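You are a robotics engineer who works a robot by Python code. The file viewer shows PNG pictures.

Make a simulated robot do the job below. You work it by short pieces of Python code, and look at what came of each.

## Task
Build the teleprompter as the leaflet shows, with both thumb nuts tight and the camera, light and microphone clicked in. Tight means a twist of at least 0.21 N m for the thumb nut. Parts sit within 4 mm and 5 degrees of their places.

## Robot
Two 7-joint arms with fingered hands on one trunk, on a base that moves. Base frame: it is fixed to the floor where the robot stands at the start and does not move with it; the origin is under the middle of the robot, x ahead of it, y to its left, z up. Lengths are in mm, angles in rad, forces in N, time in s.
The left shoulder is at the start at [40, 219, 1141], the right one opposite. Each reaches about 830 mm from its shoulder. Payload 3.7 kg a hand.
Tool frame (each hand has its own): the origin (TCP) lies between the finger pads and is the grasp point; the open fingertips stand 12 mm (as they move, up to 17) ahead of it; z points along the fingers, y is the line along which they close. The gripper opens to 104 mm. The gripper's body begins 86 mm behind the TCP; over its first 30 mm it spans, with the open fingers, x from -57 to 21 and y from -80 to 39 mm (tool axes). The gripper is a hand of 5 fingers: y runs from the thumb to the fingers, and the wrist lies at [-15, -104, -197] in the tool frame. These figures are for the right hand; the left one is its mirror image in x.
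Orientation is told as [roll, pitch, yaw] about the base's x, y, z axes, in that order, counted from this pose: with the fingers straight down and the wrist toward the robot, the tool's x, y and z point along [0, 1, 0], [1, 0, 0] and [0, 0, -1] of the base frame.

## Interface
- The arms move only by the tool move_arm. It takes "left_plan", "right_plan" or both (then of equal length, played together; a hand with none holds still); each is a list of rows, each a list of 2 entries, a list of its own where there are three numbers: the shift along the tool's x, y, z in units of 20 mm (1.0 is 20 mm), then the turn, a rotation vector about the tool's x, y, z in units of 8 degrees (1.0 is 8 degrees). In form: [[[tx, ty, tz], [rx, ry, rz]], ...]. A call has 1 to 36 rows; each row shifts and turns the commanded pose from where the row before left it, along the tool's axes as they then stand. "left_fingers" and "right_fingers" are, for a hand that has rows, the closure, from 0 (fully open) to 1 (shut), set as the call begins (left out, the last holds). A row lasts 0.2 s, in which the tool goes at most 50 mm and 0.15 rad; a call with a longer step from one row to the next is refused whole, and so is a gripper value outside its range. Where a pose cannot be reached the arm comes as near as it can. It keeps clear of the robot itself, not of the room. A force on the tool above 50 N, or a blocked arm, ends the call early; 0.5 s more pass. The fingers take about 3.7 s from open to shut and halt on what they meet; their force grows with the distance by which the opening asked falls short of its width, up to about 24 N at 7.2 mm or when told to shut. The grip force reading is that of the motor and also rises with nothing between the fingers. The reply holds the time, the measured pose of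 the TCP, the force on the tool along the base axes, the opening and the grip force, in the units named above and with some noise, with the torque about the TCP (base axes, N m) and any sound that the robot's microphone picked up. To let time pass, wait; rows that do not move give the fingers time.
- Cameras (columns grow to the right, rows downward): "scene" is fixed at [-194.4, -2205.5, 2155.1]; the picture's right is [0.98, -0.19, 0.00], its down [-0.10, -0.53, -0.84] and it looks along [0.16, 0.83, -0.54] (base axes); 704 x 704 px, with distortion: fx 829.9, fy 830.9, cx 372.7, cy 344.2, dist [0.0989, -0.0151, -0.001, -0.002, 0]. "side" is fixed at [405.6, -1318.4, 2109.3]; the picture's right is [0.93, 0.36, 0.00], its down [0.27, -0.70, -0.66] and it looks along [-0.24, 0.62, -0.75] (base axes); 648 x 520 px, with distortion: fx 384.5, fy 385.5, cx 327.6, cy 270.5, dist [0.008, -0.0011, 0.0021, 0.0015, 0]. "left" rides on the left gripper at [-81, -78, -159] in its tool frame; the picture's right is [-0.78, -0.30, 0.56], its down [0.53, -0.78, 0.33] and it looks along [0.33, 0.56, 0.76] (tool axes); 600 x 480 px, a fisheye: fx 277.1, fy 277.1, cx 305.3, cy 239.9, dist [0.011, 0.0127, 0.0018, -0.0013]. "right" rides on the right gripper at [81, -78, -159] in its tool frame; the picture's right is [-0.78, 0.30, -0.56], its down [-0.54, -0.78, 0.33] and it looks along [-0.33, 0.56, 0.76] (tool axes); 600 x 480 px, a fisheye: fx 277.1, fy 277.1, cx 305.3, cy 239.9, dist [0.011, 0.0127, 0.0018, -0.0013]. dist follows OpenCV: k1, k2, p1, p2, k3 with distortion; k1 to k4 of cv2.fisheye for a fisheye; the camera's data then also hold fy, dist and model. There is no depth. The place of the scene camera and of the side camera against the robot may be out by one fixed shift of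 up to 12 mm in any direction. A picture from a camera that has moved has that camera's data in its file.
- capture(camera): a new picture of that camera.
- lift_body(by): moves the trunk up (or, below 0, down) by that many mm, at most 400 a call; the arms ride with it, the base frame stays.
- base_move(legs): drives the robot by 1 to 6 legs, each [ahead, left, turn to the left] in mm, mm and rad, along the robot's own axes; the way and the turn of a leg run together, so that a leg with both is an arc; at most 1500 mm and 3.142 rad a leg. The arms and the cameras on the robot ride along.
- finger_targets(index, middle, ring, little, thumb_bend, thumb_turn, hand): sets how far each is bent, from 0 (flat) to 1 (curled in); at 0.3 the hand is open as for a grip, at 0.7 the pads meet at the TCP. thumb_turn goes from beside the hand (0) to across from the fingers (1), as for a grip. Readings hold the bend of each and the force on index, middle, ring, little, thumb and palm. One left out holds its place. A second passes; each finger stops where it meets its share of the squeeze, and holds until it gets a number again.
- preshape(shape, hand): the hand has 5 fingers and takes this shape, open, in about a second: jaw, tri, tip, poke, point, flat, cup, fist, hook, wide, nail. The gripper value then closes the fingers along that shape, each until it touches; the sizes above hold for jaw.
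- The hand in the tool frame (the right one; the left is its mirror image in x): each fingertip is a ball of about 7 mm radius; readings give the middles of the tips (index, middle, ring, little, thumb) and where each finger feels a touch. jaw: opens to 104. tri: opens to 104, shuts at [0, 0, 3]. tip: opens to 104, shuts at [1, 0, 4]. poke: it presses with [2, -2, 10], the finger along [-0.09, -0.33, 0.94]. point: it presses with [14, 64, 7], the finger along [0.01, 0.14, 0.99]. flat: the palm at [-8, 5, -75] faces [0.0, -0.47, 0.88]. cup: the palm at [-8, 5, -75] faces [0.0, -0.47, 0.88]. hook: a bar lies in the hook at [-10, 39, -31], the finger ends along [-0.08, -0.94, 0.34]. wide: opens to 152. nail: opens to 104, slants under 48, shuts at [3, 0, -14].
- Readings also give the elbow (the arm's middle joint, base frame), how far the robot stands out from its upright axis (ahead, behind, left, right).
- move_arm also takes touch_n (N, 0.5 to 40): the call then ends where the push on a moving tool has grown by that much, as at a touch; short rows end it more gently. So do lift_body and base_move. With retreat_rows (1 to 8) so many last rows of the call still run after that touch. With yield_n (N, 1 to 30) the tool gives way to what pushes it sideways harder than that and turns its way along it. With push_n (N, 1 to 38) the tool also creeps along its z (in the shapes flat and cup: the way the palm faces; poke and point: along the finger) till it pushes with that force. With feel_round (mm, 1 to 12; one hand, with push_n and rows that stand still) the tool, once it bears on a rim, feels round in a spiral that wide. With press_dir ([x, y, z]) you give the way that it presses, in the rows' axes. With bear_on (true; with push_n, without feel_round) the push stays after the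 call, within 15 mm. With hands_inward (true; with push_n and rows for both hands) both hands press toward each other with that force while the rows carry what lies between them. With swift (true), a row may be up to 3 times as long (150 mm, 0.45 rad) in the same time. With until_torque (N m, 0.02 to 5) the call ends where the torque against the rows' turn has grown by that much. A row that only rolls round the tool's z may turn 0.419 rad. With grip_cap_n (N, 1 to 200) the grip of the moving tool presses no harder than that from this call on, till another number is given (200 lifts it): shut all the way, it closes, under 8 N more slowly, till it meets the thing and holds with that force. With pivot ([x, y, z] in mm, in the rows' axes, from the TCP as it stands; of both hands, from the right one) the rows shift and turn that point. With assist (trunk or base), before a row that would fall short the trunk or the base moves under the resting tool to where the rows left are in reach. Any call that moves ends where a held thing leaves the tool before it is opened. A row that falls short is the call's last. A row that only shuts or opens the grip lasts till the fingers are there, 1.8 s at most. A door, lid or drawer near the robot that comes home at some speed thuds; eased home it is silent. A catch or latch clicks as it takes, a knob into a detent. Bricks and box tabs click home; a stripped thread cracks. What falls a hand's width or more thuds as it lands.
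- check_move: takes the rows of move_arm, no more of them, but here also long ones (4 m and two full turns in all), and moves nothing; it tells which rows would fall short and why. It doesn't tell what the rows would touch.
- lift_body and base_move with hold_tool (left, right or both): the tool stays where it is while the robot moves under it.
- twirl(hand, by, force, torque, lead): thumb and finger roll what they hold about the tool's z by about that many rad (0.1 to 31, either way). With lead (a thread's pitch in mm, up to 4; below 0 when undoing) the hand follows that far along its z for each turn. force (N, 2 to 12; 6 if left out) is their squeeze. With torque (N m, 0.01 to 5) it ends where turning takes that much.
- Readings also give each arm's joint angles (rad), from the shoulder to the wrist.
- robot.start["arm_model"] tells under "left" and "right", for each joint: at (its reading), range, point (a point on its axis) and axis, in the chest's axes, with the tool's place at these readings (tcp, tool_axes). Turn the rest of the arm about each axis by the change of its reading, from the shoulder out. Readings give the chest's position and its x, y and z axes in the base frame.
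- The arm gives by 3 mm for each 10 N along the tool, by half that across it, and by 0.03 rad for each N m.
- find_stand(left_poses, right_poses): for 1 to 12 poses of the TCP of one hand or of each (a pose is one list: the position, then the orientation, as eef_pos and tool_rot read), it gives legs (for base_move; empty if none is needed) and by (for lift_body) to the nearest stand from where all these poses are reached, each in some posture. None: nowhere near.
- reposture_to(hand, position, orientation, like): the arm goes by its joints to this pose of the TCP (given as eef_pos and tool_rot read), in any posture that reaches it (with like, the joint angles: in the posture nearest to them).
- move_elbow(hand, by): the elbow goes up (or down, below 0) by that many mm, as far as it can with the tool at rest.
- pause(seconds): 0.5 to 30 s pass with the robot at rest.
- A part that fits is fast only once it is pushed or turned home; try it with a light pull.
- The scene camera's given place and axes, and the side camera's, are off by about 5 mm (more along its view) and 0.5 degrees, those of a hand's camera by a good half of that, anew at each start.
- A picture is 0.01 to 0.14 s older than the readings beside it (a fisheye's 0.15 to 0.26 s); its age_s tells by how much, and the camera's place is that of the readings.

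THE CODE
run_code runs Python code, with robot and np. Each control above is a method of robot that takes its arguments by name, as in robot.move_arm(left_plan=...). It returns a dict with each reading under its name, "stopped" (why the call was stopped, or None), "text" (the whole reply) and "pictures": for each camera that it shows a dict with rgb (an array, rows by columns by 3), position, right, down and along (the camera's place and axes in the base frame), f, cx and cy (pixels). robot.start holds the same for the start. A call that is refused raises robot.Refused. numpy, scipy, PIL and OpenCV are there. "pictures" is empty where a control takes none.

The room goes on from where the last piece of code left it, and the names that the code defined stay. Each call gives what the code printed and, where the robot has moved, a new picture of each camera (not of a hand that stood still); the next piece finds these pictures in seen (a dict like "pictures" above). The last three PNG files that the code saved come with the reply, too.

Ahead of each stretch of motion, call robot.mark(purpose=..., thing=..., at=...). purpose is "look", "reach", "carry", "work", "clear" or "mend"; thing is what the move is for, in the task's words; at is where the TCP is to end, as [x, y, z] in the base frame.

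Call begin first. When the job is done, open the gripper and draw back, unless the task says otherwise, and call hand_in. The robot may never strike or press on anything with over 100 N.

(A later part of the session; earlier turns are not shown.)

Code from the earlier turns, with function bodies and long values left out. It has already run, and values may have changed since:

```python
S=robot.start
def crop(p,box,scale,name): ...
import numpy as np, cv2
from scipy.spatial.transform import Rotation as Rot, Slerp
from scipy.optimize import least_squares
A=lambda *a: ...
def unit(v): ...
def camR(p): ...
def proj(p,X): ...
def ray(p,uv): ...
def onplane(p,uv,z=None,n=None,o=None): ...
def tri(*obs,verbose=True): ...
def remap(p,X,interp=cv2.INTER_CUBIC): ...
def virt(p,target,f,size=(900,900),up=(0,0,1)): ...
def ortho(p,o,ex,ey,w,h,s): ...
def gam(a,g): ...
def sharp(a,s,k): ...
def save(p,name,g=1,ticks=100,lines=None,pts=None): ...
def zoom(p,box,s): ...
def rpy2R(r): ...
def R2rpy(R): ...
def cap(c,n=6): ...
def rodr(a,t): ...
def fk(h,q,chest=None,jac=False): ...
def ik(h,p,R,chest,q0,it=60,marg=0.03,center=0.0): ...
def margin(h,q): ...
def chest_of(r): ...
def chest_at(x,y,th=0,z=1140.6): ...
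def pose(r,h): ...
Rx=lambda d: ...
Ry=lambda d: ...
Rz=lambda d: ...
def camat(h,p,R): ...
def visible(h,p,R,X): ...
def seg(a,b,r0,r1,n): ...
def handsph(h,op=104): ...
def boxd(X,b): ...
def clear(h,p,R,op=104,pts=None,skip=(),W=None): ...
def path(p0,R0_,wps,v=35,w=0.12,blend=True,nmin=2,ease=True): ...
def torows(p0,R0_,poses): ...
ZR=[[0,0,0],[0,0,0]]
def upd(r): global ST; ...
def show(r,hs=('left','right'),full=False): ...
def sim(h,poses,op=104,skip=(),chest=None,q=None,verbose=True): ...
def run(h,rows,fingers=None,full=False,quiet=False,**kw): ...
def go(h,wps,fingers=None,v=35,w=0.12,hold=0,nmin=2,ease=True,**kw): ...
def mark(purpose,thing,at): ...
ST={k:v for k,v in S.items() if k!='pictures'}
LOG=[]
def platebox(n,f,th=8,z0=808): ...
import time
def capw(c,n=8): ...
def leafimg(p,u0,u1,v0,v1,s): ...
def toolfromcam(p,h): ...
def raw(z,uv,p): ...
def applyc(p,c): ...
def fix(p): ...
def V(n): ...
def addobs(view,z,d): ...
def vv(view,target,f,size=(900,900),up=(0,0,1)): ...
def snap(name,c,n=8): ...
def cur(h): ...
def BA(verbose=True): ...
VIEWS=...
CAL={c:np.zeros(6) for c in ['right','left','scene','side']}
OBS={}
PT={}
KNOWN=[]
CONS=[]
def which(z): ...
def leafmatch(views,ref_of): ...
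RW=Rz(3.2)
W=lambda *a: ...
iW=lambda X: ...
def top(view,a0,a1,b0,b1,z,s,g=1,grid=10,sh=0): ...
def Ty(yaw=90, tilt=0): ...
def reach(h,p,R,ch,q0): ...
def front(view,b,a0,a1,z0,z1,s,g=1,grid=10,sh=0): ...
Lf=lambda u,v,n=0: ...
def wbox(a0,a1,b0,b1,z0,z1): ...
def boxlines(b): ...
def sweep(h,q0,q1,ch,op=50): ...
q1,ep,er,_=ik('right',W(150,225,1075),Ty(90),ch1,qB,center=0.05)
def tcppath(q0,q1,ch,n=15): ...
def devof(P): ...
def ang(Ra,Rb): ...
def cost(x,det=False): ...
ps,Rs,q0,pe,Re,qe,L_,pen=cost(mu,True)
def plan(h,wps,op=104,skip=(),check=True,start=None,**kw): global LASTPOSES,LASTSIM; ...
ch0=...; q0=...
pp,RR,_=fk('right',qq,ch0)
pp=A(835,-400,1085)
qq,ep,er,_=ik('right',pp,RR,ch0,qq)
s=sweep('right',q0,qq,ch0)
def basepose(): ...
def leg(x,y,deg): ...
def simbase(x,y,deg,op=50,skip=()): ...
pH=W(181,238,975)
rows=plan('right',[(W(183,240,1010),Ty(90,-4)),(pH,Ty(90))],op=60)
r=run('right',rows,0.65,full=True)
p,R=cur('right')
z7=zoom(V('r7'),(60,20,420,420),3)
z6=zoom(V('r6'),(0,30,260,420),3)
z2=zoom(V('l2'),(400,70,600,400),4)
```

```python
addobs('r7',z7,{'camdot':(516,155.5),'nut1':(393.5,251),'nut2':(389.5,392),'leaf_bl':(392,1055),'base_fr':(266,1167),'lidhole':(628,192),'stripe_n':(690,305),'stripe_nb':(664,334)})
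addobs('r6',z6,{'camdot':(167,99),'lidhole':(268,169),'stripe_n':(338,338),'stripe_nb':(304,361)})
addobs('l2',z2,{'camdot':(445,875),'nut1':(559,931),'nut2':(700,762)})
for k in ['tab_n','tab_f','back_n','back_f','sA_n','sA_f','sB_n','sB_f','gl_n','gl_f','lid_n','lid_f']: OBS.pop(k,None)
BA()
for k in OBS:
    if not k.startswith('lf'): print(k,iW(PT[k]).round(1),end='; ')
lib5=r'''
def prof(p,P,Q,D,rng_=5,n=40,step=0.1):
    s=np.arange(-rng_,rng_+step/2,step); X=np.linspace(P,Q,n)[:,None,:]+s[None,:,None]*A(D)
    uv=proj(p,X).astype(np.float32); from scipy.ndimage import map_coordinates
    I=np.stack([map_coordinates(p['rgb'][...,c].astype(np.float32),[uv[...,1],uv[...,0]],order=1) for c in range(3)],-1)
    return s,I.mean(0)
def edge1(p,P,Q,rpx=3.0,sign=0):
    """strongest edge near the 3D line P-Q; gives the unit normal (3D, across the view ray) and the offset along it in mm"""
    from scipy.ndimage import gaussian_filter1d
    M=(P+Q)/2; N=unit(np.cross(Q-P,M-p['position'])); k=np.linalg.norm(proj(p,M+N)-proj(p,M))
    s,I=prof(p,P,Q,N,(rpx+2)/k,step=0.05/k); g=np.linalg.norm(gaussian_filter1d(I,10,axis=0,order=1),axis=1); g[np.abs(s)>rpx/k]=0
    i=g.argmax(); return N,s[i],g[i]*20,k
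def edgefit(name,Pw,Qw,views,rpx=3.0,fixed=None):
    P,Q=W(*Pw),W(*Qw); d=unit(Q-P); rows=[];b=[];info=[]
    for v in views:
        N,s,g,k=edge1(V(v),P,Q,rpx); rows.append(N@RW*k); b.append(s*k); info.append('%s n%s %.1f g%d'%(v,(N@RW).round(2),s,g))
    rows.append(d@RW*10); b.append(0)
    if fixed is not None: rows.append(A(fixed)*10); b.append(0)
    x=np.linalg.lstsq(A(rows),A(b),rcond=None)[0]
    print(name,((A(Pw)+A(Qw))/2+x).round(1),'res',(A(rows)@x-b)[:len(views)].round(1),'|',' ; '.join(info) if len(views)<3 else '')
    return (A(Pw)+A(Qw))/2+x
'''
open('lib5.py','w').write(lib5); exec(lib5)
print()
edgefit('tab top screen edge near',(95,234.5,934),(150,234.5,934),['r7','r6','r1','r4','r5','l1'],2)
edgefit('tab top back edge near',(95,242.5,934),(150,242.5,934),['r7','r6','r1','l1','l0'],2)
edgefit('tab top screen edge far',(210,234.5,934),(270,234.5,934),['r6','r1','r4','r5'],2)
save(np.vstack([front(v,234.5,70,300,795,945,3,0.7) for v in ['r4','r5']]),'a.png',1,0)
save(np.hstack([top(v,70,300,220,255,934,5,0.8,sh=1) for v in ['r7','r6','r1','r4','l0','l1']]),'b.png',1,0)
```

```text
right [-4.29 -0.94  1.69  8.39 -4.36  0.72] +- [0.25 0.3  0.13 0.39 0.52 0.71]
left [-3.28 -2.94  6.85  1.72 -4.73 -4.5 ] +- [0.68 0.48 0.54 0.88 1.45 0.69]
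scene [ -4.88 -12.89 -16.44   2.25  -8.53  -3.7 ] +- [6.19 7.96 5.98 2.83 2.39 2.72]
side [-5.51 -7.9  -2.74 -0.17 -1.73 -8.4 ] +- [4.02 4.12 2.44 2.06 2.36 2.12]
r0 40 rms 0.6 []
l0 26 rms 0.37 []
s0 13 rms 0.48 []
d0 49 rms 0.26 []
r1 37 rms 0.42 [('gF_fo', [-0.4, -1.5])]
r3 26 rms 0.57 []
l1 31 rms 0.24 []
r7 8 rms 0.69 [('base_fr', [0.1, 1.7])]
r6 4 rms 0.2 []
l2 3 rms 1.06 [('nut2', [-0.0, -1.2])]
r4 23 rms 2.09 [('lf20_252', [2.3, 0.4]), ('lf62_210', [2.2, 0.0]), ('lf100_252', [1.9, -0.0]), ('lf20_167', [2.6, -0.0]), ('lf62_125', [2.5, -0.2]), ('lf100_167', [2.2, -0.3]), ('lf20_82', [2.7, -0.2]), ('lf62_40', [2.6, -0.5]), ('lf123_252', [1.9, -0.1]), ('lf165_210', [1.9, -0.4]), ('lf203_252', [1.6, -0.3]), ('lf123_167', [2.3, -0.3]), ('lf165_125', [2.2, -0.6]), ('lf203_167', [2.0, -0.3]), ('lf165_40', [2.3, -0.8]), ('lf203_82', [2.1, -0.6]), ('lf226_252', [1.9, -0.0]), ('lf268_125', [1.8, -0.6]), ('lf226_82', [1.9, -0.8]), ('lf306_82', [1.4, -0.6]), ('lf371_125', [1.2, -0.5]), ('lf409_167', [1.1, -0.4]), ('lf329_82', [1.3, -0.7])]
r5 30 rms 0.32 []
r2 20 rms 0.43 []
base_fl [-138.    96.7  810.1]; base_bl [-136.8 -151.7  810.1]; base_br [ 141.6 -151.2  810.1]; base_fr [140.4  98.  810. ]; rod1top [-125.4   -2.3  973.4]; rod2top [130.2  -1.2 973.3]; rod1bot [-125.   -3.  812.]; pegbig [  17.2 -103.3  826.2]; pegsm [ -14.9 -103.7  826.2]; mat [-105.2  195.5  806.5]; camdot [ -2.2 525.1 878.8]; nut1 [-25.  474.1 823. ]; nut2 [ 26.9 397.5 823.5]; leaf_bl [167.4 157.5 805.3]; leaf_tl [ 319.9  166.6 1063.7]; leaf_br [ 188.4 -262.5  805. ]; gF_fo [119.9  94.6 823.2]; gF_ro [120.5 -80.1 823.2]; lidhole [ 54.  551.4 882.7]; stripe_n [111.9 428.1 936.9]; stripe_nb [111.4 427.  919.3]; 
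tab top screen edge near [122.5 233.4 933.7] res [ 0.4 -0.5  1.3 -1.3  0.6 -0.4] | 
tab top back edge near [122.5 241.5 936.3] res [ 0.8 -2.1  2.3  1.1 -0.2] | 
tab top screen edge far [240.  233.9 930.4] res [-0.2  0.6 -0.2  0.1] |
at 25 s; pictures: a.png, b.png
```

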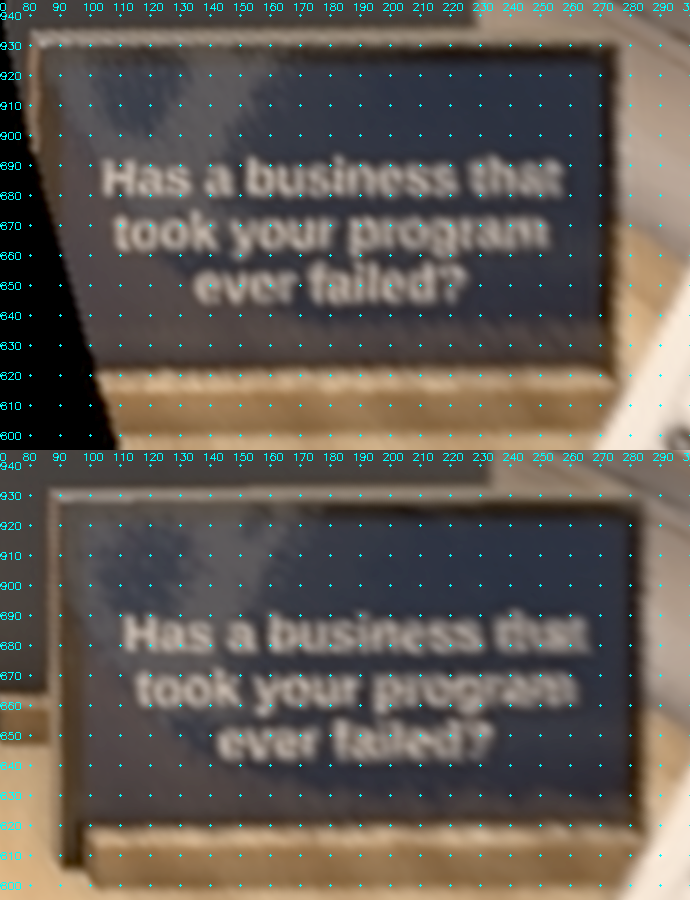

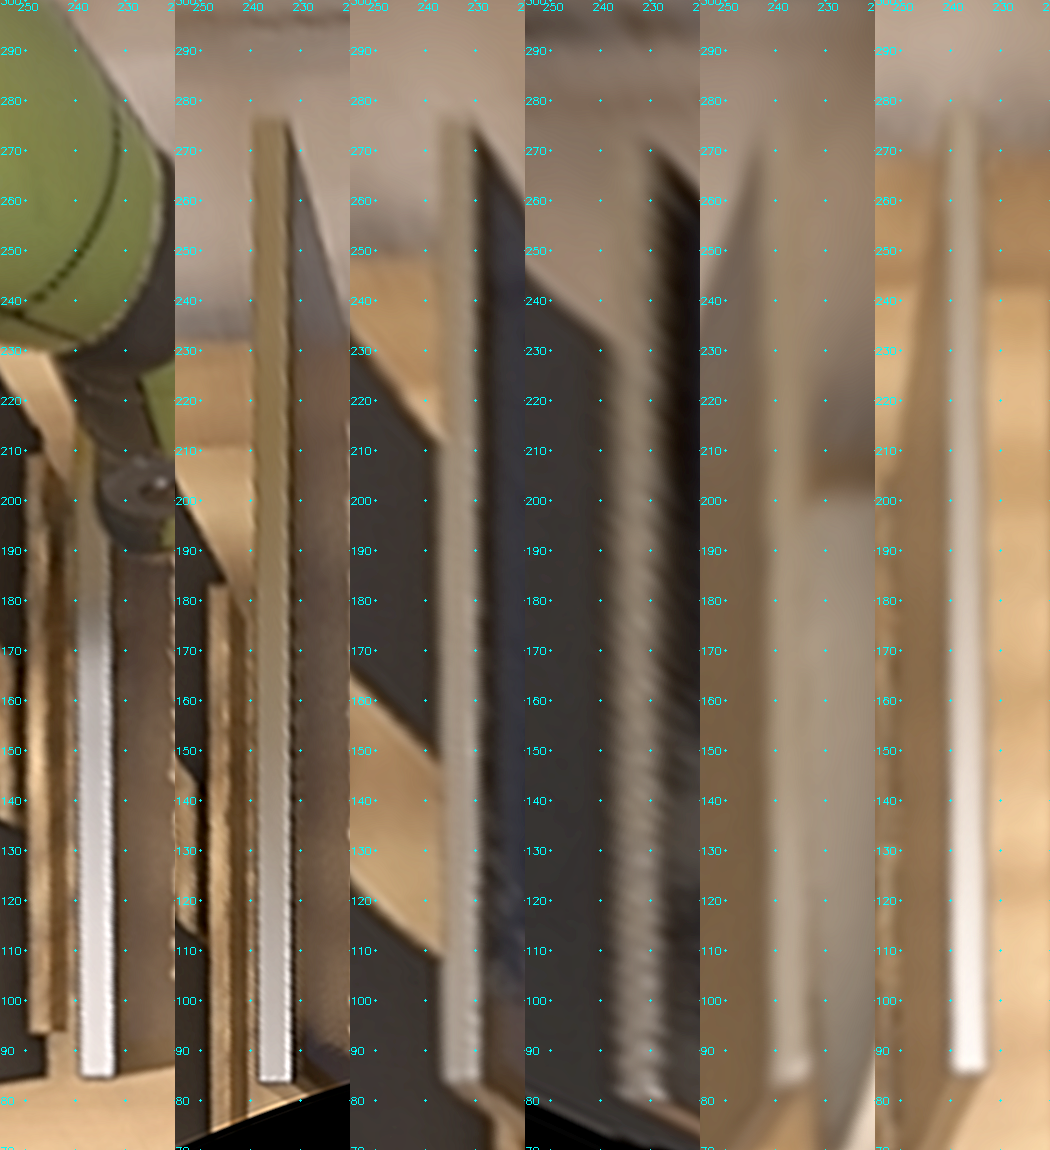

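```python
for v,r in {'r0':S,'l0':S,'r1':LOG[0],'l1':LOG[0],'r2':LOG[1],'r3':LOG[2],'r4':LOG[3],'r5':LOG[4],'r6':LOG[5],'l2':LOG[5],'r7':LOG[7]}.items():
    h=VIEWS[v]['cam']; VIEWS[v]['q']=A(r[h+'_joint angles']); VIEWS[v]['chest']=chest_of(r); VIEWS[v]['read']=pose(r,h)
    p,R=VIEWS[v]['tool']; pf,Rf,_=fk(h,VIEWS[v]['q'],VIEWS[v]['chest'])
    print(v,((VIEWS[v]['read'][0]-p)@R).round(1),(Rot.from_matrix(R.T@VIEWS[v]['read'][1]).as_rotvec()*1e3).round(1),'fk',((pf-p)@R).round(1),(Rot.from_matrix(R.T@Rf).as_rotvec()*1e3).round(1))
lib6=r'''
DV={}
def vc(v): return CAL[VIEWS[v]['cam']]+DV.get(v,np.zeros(6))
def V(n): return applyc(VIEWS[n],vc(n))
def snap(name,c,n=8):
    p=cap(c,n); del p['ims']; p['cam']=c
    if c in('left','right'):
        p['tool']=toolfromcam(p,c); p['read']=pose(ST,c); p['tips']=A(ST[c+'_fingertips']); p['q']=A(ST[c+'_joint angles']); p['chest']=chest_of(ST)
    VIEWS[name]=p; return fix(p)
def BA(sp=0.7,sr=2.0,intr=False,verbose=True,commit=True):
    from scipy.sparse import lil_matrix
    cams=list(CAL); keys=[k for k in OBS if len(OBS[k])>=2]
    for k in keys:
        if k not in PT: PT[k]=tri(*[(V(v),u) for v,u in OBS[k].items()],verbose=False)
    byv={}
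    for i,k in enumerate(keys):
        for v,u in OBS[k].items(): byv.setdefault(v,[]).append((i,u,0.2 if k.startswith('lf') else 0.35))
    byv={v:(np.array([a[0] for a in L]),np.array([a[1] for a in L]),np.array([a[2] for a in L])) for v,L in byv.items()}
    hv=[v for v in byv if VIEWS[v]['cam'] in('left','right')]
    sc=A(1,1,1,1e-3,1e-3,1e-3); n0=6*len(cams); n1=n0+6*len(hv); n2=n1+6; ki={k:i for i,k in enumerate(keys)}
    light={v:applyc({k:x for k,x in VIEWS[v].items() if k!='rgb'},np.zeros(6)) for v in VIEWS}; cache={}
    def camof(v,c,K):
        key=(c.tobytes(),K.tobytes())
        if cache.get(v,(None,))[0]!=key:
            p=applyc(light[v],c); p['f']+=K[0]; p['fy']+=K[0]; p['cx']+=K[1]; p['cy']+=K[2]; cache[v]=(key,p)
        return cache[v][1]
    def f(x,det=False):
        c={n:x[6*i:6*i+6]*sc for i,n in enumerate(cams)}; dv={v:x[n0+6*i:n0+6*i+6]*sc for i,v in enumerate(hv)}; X=x[n2:].reshape(-1,3); out=[]; D={}
        K={'right':x[n1:n1+3],'left':x[n1+3:n2]}
        for v,(idx,uv,s) in byv.items():
            cn=VIEWS[v]['cam']; e=proj(camof(v,c[cn]+dv.get(v,0),K.get(cn,np.zeros(3))),X[idx])-uv; D[v]=e; out.append((e/s[:,None]).ravel())
        for n in cams: out.append(c[n]/(A(2.5,2.5,3,.005,.005,.005) if n in('left','right') else A(10,10,15,.01,.01,.01)))
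        out.append((x[n0:n1].reshape(-1,6)/A(sp,sp,sp,sr,sr,sr)).ravel()); out.append(x[n1:n2]/(3 if intr else 0.01))
        for v,Xk,uv,s in KNOWN: out.append((proj(applyc(light[v],c[VIEWS[v]['cam']]),Xk)-uv)/s)
        for fn in CONS: out.append(np.atleast_1d(fn(lambda k:X[ki[k]])))
        return D if det else np.concatenate(out)
    x0=np.r_[np.concatenate([CAL[n]/sc for n in cams]),np.concatenate([DV.get(v,np.zeros(6))/sc for v in hv]),np.zeros(6),np.concatenate([PT[k] for k in keys])]
    s=least_squares(f,x0,loss='soft_l1',f_scale=2,max_nfev=25)
    cov=np.sqrt(np.diag(np.linalg.pinv(s.jac.T@s.jac)))
    print('cost',round(s.cost,1),'intr',s.x[n1:n2].round(2),cov[n1:n2].round(2))
    for i,n in enumerate(cams):
        if commit: CAL[n]=s.x[6*i:6*i+6]*sc
        if n in('left','right'): print(n,s.x[6*i:6*i+6].round(2),'+-',cov[6*i:6*i+6].round(2))
    if commit:
        for i,k in enumerate(keys): PT[k]=s.x[n2+3*i:][:3]
        for i,v in enumerate(hv): DV[v]=s.x[n0+6*i:][:6]*sc
    if verbose:
        for v,e in f(s.x,True).items():
            n=np.linalg.norm(e,axis=1); print(v,len(e),'rms',np.sqrt((n**2).mean()).round(2),s.x[n0+6*hv.index(v):][:6].round(1) if v in hv else '',[(keys[byv[v][0][j]],e[j].round(1).tolist()) for j in np.where(n>1.0)[0]][:5])
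'''
open('lib6.py','w').write(lib6); exec(lib6)
t0=time.time(); BA(intr=True,commit=False); BA(); print(time.time()-t0)
for k in OBS:
    if not k.startswith('lf'): print(k,iW(PT[k]).round(1),end='; ')
```

```text
r0 [0.1 0.2 0.2] [-0.6  0.1  0.8] fk [-0.7 -2.8 -1.9] [-3.6  0.4  1.3]
l0 [-0.7 -0.   0.4] [0.6 0.1 0.8] fk [ 0.2 -3.1 -1.7] [-3.7 -0.   2.5]
r1 [ 0.  -0.3 -1.3] [ 0.1 -1.2 -0.6] fk [ 1.  -3.4 -1.9] [-3.  -1.7 -1. ]
l1 [ 0.3 -0.4 -0.3] [-2.  -0.3  1.1] fk [ 0.8 -3.1 -1.5] [-3.4 -0.1  0.1]
r2 [ 2.4  0.8 -1.3] [-1.1 -0.5  1. ] fk [ 1.5  0.1 -4.1] [-3.9  1.1  2. ]
r3 [ 1.6 -1.1 -1.3] [-0.5 -2.7  0.9] fk [ 0.5 -2.6 -3.5] [-4.  -0.8 -1.1]
r4 [ 0.4  0.9 -0.4] [-0.5  1.3 -1.8] fk [ 1.8  1.9 -3. ] [-3.9 -1.7 -1. ]
r5 [ 0.5  0.2 -0.5] [-2.6  0.8 -1.8] fk [-0.   0.1 -4.8] [-4.1 -3.7 -0.4]
r6 [ 0.2  1.7 -0. ] [-1.6 -0.7 -0.5] fk [ 1.6  0.4 -3.3] [-1.4 -4.3 -0.1]
l2 [-1.   0.6 -0.8] [-2.   0.3 -2.6] fk [ 0.8 -3.  -2.6] [-3.8  0.2 -1.6]
r7 [ 0.5  0.4 -0.8] [-1.6 -1.  -0.3] fk [ 2.9  0.2 -2.5] [-1.6 -1.8 -0.9]
cost 85.0 intr [ 0.48  0.48 -0.25  0.77  0.23 -0.48] [0.63 0.88 0.76 0.98 1.11 1.05]
right [-2.84  1.13  0.77  3.07 -1.16 -1.87] +- [0.88 0.74 1.06 2.59 2.59 1.58]
left [ 0.05  1.11  3.03 -4.65  0.58 -0.44] +- [1.39 1.31 1.8  3.46 3.26 2.12]
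r0 40 rms 0.25 [ 0.7  0.6  0.1  2.1  0.6 -0.6] []
l0 26 rms 0.2 [ 0.   0.4 -0.   0.6 -0.9 -1.4] []
s0 13 rms 0.44  []
d0 49 rms 0.23  []
r1 37 rms 0.25 [0.1 0.1 0.6 1.1 0.6 0.2] [('gF_fo', [-0.4, -1.0])]
r3 26 rms 0.13 [-0.5  0.6 -0.5 -0.   0.6 -0.4] []
l1 31 rms 0.15 [-0.   0.1  0.1 -0.2  0.8 -0.1] []
r7 8 rms 0.17 [-0.2  0.  -0.3 -0.4  1.5  1. ] []
r6 4 rms 0.17 [ 0.1 -0.1 -0.1 -0.3 -0.1 -0.3] []
l2 3 rms 0.15 [-0.  -0.5  0.  -1.1  0.2  1.4] []
r4 23 rms 0.1 [ 0.1 -0.1  1.2  0.2 -5.4  1.1] []
r5 30 rms 0.09 [ 0.5 -0.2 -1.  -2.2 -0.3 -0.4] []
r2 20 rms 0.08 [-1.  -0.8  0.1  0.   0.2 -0.8] []
cost 86.0 intr [ 0.  0. -0.  0.  0. -0.] [0.01 0.01 0.01 0.01 0.01 0.01]
right [-2.94  1.18  1.34  3.92 -0.25 -1.71] +- [0.8  0.67 0.71 1.66 1.4  1.54]
left [ 0.08  0.88  4.   -2.31  2.43 -0.95] +- [1.02 1.09 1.16 1.93 2.08 1.84]
r0 40 rms 0.26 [ 0.7  0.6  0.2  2.5  1.2 -0.6] []
l0 26 rms 0.19 [ 0.   0.5 -0.1  0.9 -0.9 -1.2] []
s0 13 rms 0.43  []
d0 49 rms 0.23  []
r1 37 rms 0.25 [0.  0.1 0.6 1.1 0.6 0.1] [('gF_fo', [-0.4, -1.0])]
r3 26 rms 0.13 [-0.5  0.6 -0.6 -0.2  0.5 -0.5] []
l1 31 rms 0.15 [ 0.   0.   0.1 -0.3  0.7 -0.2] []
r7 8 rms 0.18 [-0.2  0.  -0.4 -0.4  1.5  0.9] []
r6 4 rms 0.17 [ 0.1 -0.1 -0.  -0.3 -0.2 -0.4] []
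l2 3 rms 0.16 [-0.1 -0.4  0.1 -1.1  0.6  1.2] []
r4 23 rms 0.1 [ 0.1 -0.1  1.3  0.1 -5.5  1.1] []
r5 30 rms 0.09 [ 0.4 -0.2 -1.  -1.9 -0.2 -0.2] []
r2 20 rms 0.08 [-0.9 -0.8  0.1 -0.1 -0.  -0.7] []
3.496382713317871
base_fl [-139.4   97.1  809.3]; base_bl [-137.7 -151.3  809.4]; base_br [ 140.8 -150.5  809.3]; base_fr [139.5  98.4 809.4]; rod1top [-126.6   -2.9  972.7]; rod2top [128.2  -1.7 972.7]; rod1bot [-126.3   -2.9  811.2]; pegbig [  16.3 -103.   825.1]; pegsm [ -15.9 -103.5  824.9]; mat [-106.9  195.8  805.8]; camdot [ -4.  524.7 879.4]; nut1 [-26.7 474.1 823.3]; nut2 [ 25.5 397.6 823.1]; leaf_bl [167.  157.1 804.4]; leaf_tl [ 317.6  165.5 1064.5]; leaf_br [ 187.8 -262.3  804.5]; gF_fo [117.9  94.7 824.3]; gF_ro [119.  -78.9 824.3]; lidhole [ 52.4 553.5 881.6]; stripe_n [111.5 428.5 936.4]; stripe_nb [110.9 427.2 918.8];
at 25 s; pictures: none, as the robot has not moved
```

```python
OA=(PT['rod1top']+PT['rod2top'])/2; OA[2]=0; RW=Rz(3.48)
for k in OBS:
    if not k.startswith('lf'): print(k,iW(PT[k]).round(1),end='; ')
print()
edgefit('tab top screen edge near',(95,234.5,930),(150,234.5,930),['r7','r6','r1','r4','r5','l1'],2)
edgefit('tab top screen edge far',(210,234.5,930),(270,234.5,930),['r6','r1','r4','r5'],2)
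save(np.vstack([front(v,234.5,70,300,795,945,3,0.7) for v in ['r4','r5','r7']]),'a.png',1,0)
save(np.hstack([top(v,70,300,220,255,930,5,0.8,sh=1) for v in ['r7','r6','r1','r4','l0','l1']]),'b.png',1,0)
def ball(p,c,r=7):
    d=unit(c-p['position']); u=unit(np.cross(d,A(0.1,0.2,1))); w=np.cross(d,u)
    return [c+r*(np.cos(t)*u+np.sin(t)*w) for t in np.linspace(0,2*np.pi,25)]
def tipl(p):
    t,R=p['tool']; return [ball(p,t+R@x) for x in p['tips'][[0,1,4]]]
p=fix(VIEWS['r7']); save(zoom(p,(260,210,380,370),7),'c.png',0.6,0,lines=tipl(p))
```

```text
base_fl [-139.8  100.1  809.3]; base_bl [-139.2 -148.3  809.4]; base_br [ 139.2 -148.9  809.3]; base_fr [139.1 100.  809.4]; rod1top [-127.4   -0.   972.7]; rod2top [127.4   0.  972.7]; rod1bot [-127.1    0.   811.2]; pegbig [  14.9 -100.8  825.1]; pegsm [ -17.2 -101.1  824.9]; mat [-106.7  198.7  805.8]; camdot [ -2.3 527.1 879.4]; nut1 [-25.2 476.5 823.3]; nut2 [ 26.6 399.8 823.1]; leaf_bl [166.9 158.6 804.4]; leaf_tl [ 317.6  166.3 1064.5]; leaf_br [ 185.7 -260.9  804.5]; gF_fo [117.6  96.5 824.3]; gF_ro [117.8 -77.1 824.3]; lidhole [ 54.2 555.5 881.6]; stripe_n [112.8 430.2 936.4]; stripe_nb [112.2 428.9 918.8]; 
tab top screen edge near [122.5 234.4 930.1] res [-0.2  0.6 -0.  -0.2 -0.2 -0.6] | 
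tab top screen edge far [240.  234.4 930.8] res [-0.   0.  -0.1  0. ] |
at 25 s; pictures: a.png, b.png, c.png
```

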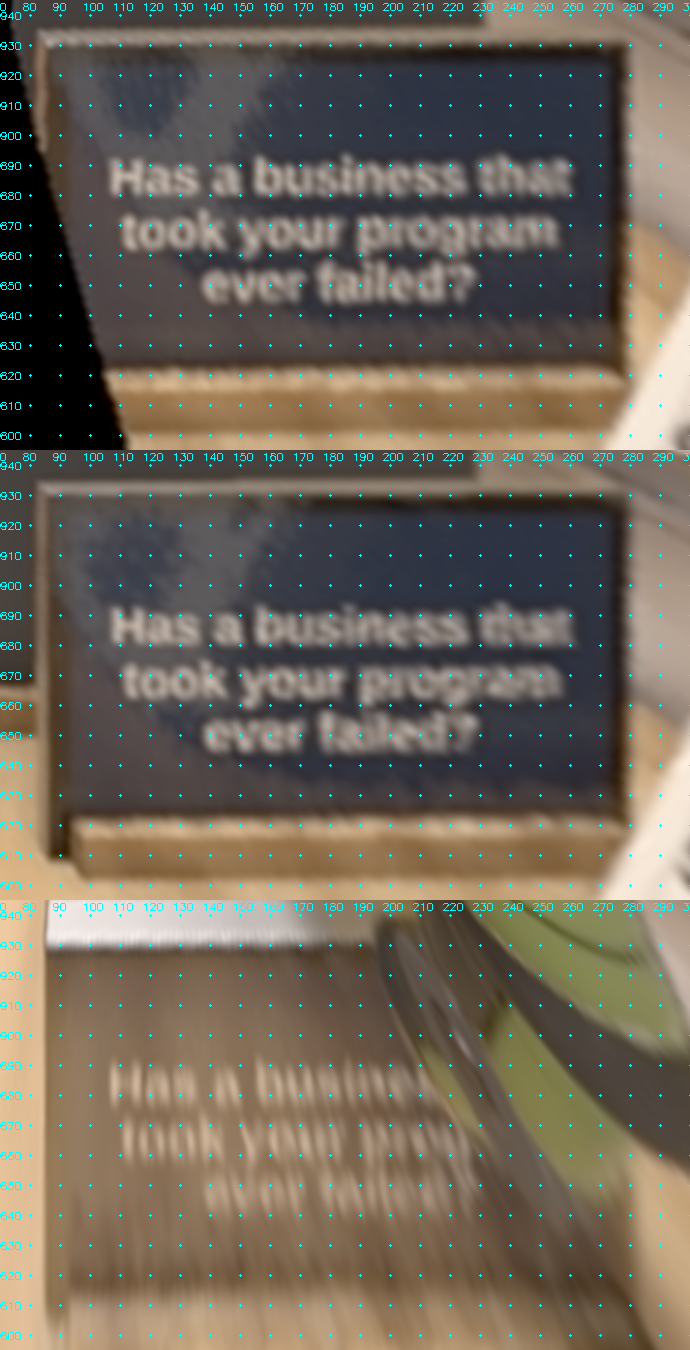

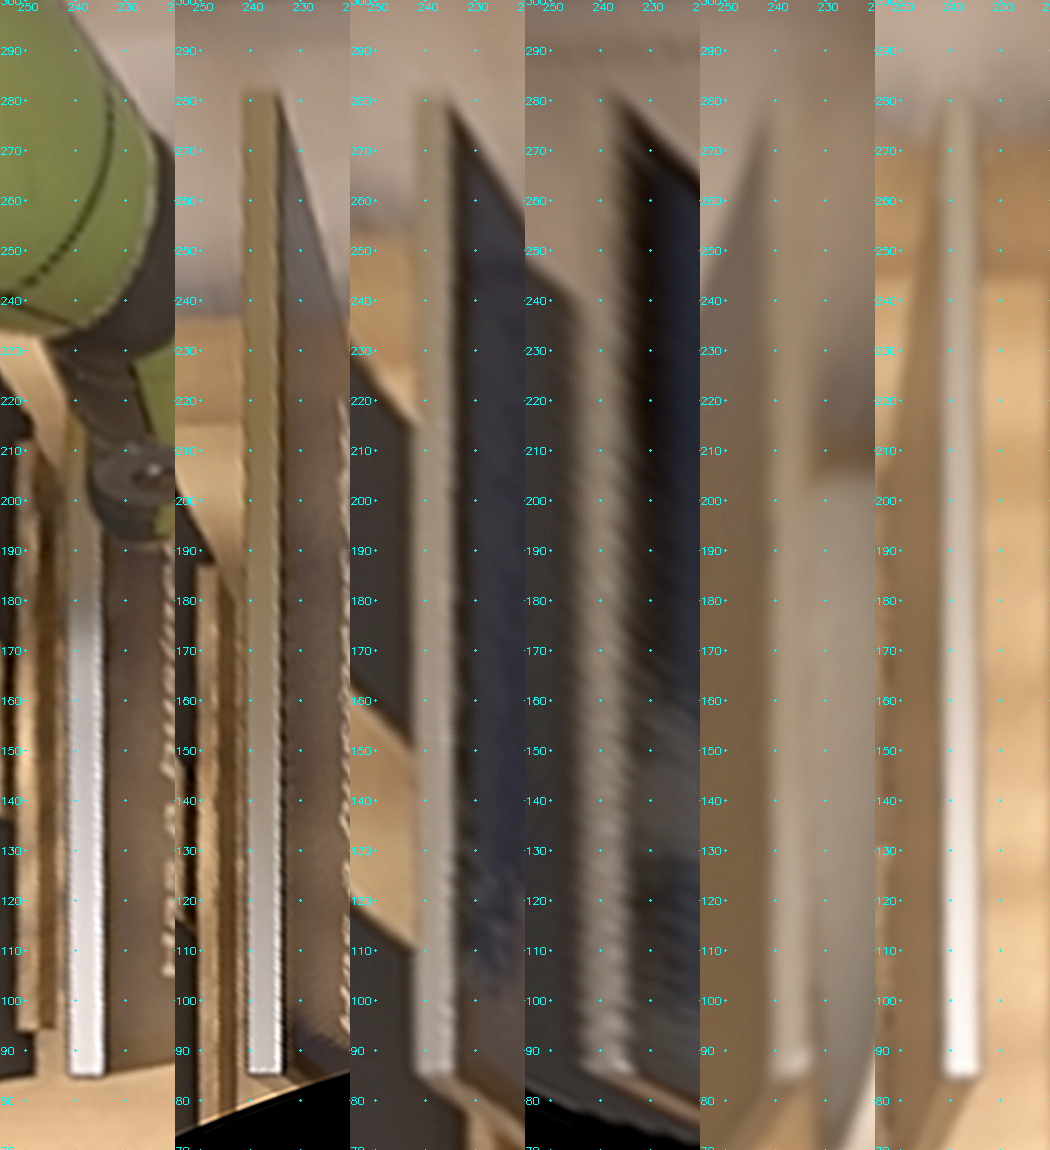

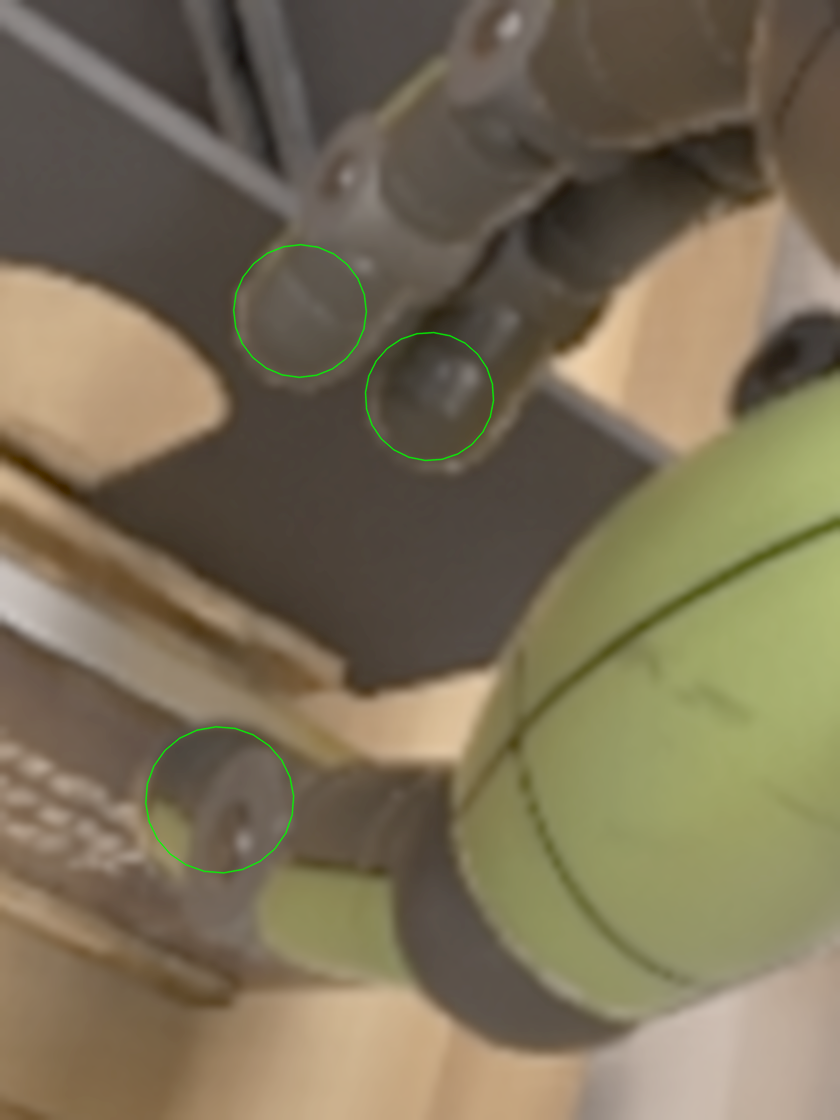

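```python
lex=PT['leaf_br']-PT['leaf_bl']; lex[2]=0; lex=unit(lex); lup=PT['leaf_tl']-PT['leaf_bl']; lup=unit(lup-lex*(lup@lex)); ln=np.cross(lex,lup); LO=PT['leaf_bl'].copy()
ZB=809.5
WORLD={'leaf':(Lf(210,150,-3),np.c_[lex,lup,ln],A(212,152,3)),'table':wbox(-160,355,-260,625,0,803.5),'wall':wbox(375,500,-2000,2000,0,2000),
'mat':wbox(-107,320,199,600,800,807.3),'base':wbox(-139.3,139.3,-148.6,100,800,ZB),'railN':wbox(-118,-99.3,-77.3,96.7,800,824),'railF':wbox(99.3,118,-77.3,96.7,800,824),
'rimF':wbox(-99,99,92.2,96.5,800,814.5),'cross':wbox(-99,99,-64.5,-54.5,800,826),'rod1':wbox(-131,-124,-3.5,3.5,800,972.7),'rod2':wbox(124,131,-3.5,3.5,800,972.7),
'tab':wbox(85.3,281,234.5,241.5,807,930.3),'back':wbox(77,289,299,304,807,936),'sA':wbox(102,264,357,369,807,952),'sB':wbox(102,264,426,438,807,952),'gl':wbox(77,289,491,496,807,971),'lid':wbox(44,322,550,560,807,970),
'cam':wbox(-90,15,509,570,807,880),'riser':wbox(-99,-42,334,388,807,850),'light':wbox(-22,30,355,377,807,866),'mic':wbox(-8,16,228,298,807,857)}
def where(h='right'):
    p,R=cur(h); return iW(p).round(1),np.degrees(R2rpy(RW.T@R)).round(2)
print(where())
pG=W(183.1,238,925.0)
mark('reach','tablet',pG)
r=go('right',[(pG,Ty(90))],0.74,v=20,hold=2); print(where())
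```

```text
(array([180. , 241.1, 974.7]), array([-0.06,  0.03, 89.66]))
t 26.1 stopped: None
  right pos [910.2 -24.3 924.4] rot [0.001 0.    1.634] F [-0.3 -0.7 -0.5] T [0.01 0.04 0.  ] open 28.5 grip 0.0 ff [0.  0.  0.  0.1 0.  0.1]
     q [ 1.333  0.82  -1.19   1.145  1.857 -1.297 -0.965] margin 0.71 chest [ 273.8  -16.8 1141.5]
  > left_mean force: [0.09, -0.07, -0.15]
  > right_mean force: [-0.03, 0.15, 0.12]
  > right joints allow a turn about the tool's z of: [3.665, -0.698]
(array([186.1, 239.1, 924. ]), array([ 0.06,  0.03, 90.11]))
at 26 s; pictures: scene, right, side
```

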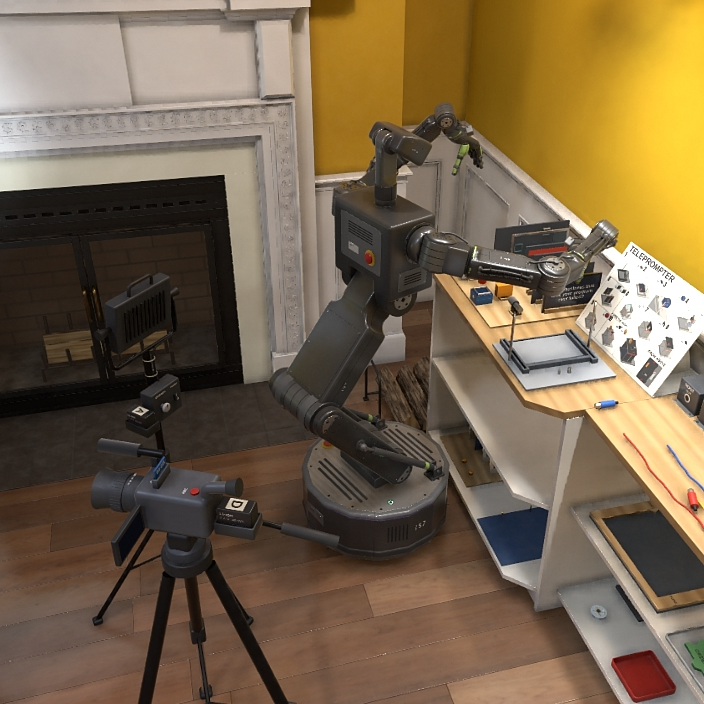

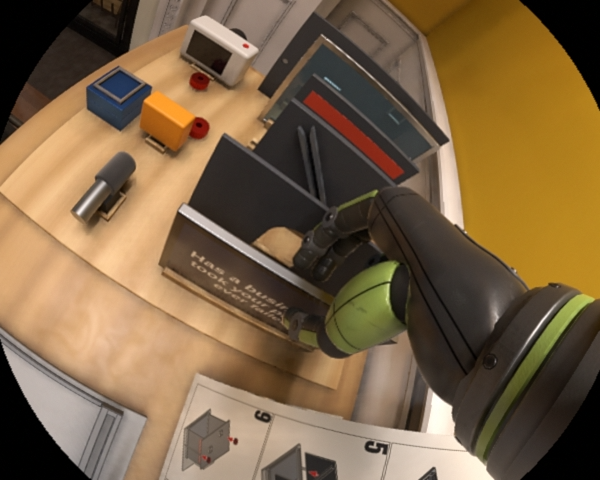

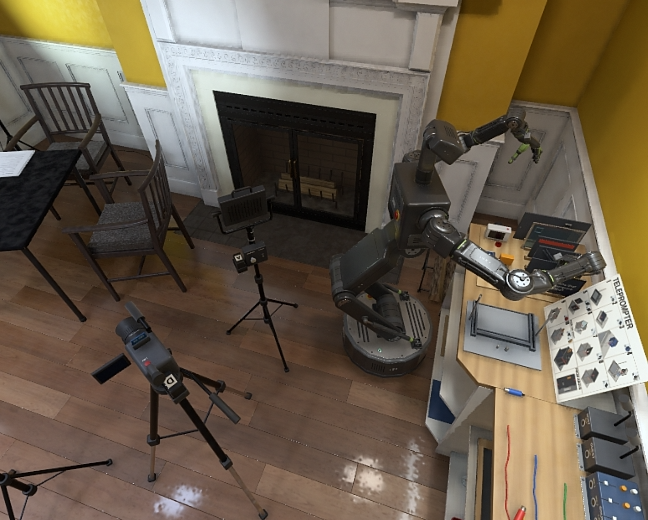

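```python
snap('r8','right')
print(robot.check_move(right_plan=[ZR])['text']); p,R=cur('right'); print((A(ST['right_fingertips'])@R.T+p).round(1).tolist())
pf,Rf,_=fk('right',A(ST['right_joint angles']),chest_of(ST)); print(iW(pf),iW(fk('right',VIEWS['r7']['q'],VIEWS['r7']['chest'])[0]))
z8=zoom(V('r8'),(60,0,420,440),3); save(z8,'a.png',0.7,pts=[PT[k] for k in OBS if not k.startswith('lf')],lines=boxlines(WORLD['tab']))
save(np.hstack([top(v,70,200,220,255,930.3,6,0.8,sh=1) for v in ['r7','r8']]),'b.png',1,0)
```

```text
every row is in reach
right fingertips at the last pose, as now bent (base frame): [[899.0, -5.0, 921.0], [918.0, -5.0, 921.0], [935.0, -31.0, 981.0], [947.0, -31.0, 987.0], [911.0, -47.0, 922.0]]
[[901.5, -4.4, 919.6], [918.4, -4.0, 919.9], [937.7, -30.3, 979.5], [948.9, -30.7, 986.1], [912.7, -47.2, 922.0]]
[182.823 239.567 927.179] [177.149 241.353 977.268]
at 26 s; pictures: scene, side, a.png, b.png
```

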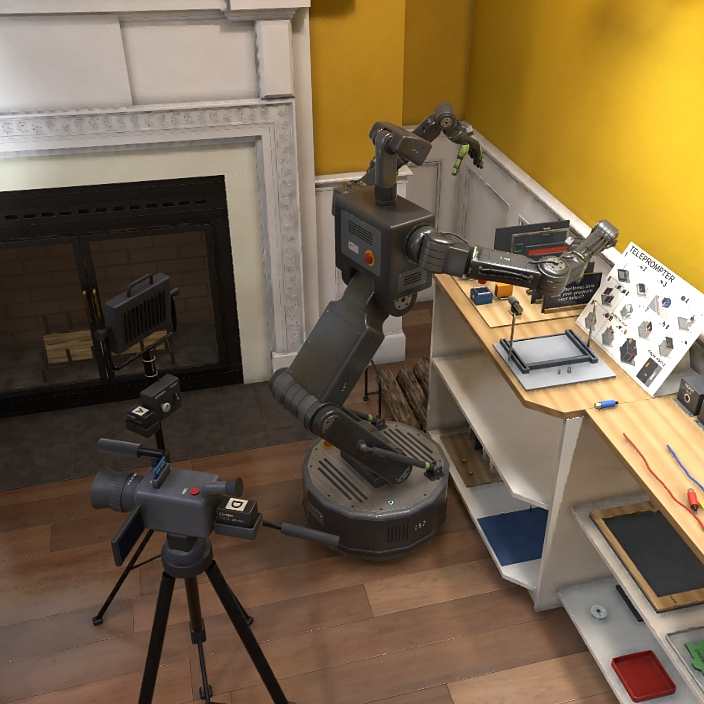

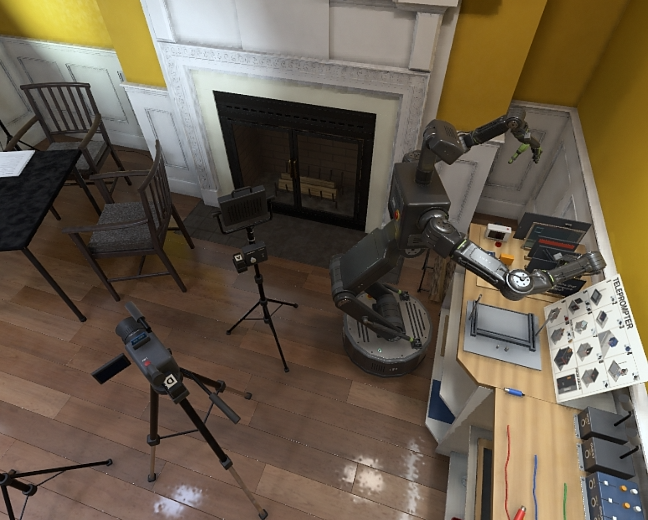

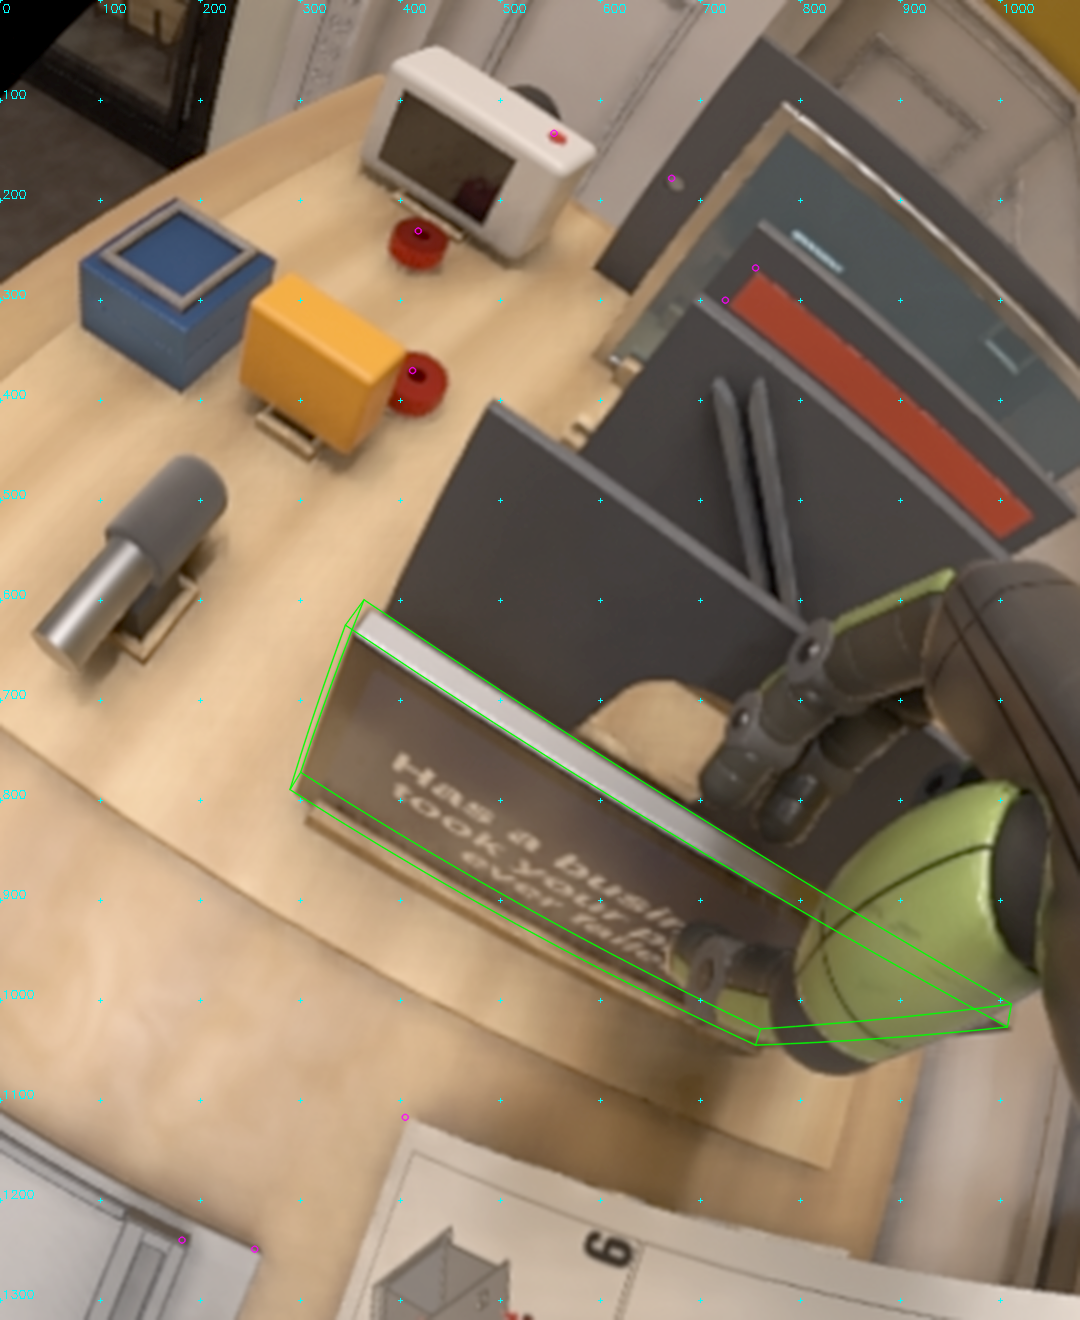

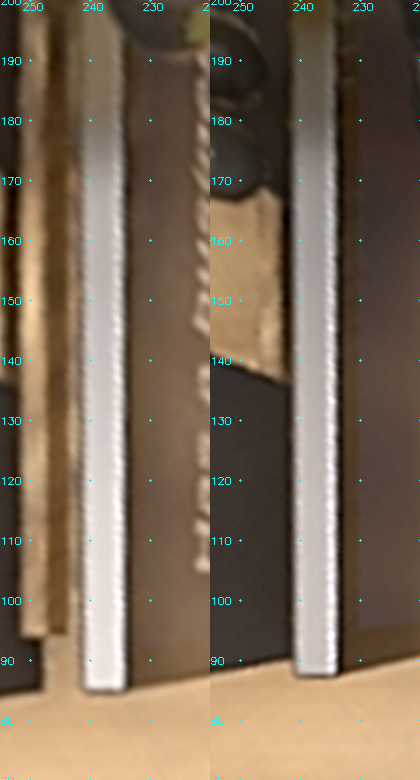

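```python
def rel(h,d,fingers=None,v=20,hold=0,rot=None,**kw):
    p,R=cur(h); Rn=R if rot is None else RW@rot@RW.T@R
    return go(h,[(p+RW@A(d),Rn)],fingers,v=v,hold=hold,**kw)
r=run('right',[ZR]*3,1.0,full=True); print(where())
snap('r9','right')
if 3<r['right_opening']<11:
    p,R=cur('right'); mark('carry','tablet',p+A(0,0,45))
    r=rel('right',(0,0,45),v=14,hold=3,full=True); print(where())
    snap('r10','right')
    save(np.hstack([zoom(V(v),(140,170,420,380),2)['rgb'] for v in ['r9','r10']]),'a.png',0.7,50)
```

```text
t 28.3 stopped: None
  right pos [909.7 -23.9 924.3] rot [ 0.001 -0.002  1.637] F [-1.  -0.5  0.4] T [0.05 0.03 0.02] open 2.0 grip 24.4 ff [10.3 12.1  0.1  0.1 21.8  0.1]
     q [ 1.332  0.82  -1.189  1.145  1.861 -1.297 -0.967] margin 0.71 chest [ 273.7  -16.7 1141.5]
     tips [[7.5, 5.6, 4.0], [-11.1, 5.8, 4.5], [-24.8, -6.0, -63.2], [-36.3, -7.7, -67.8], [-0.9, -10.9, 1.4]] bend [0.7  0.7  1.   1.   0.66 1.  ]
  > left_mean force: [0.09, 0.11, -0.06]
  > right_mean force: [-0.2, 0.19, 0.02]
  > right_touch: [[7.5, 0.9, 4.3], [-11.0, 0.9, 4.1], -, -, [-1.2, -6.3, 1.4]]
  > right joints allow a turn about the tool's z of: [3.665, -0.698]
(array([183.2, 239.7, 924.1]), array([ 0.01,  0.01, 90.37]))
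at 28 s; pictures: scene, right, side
```

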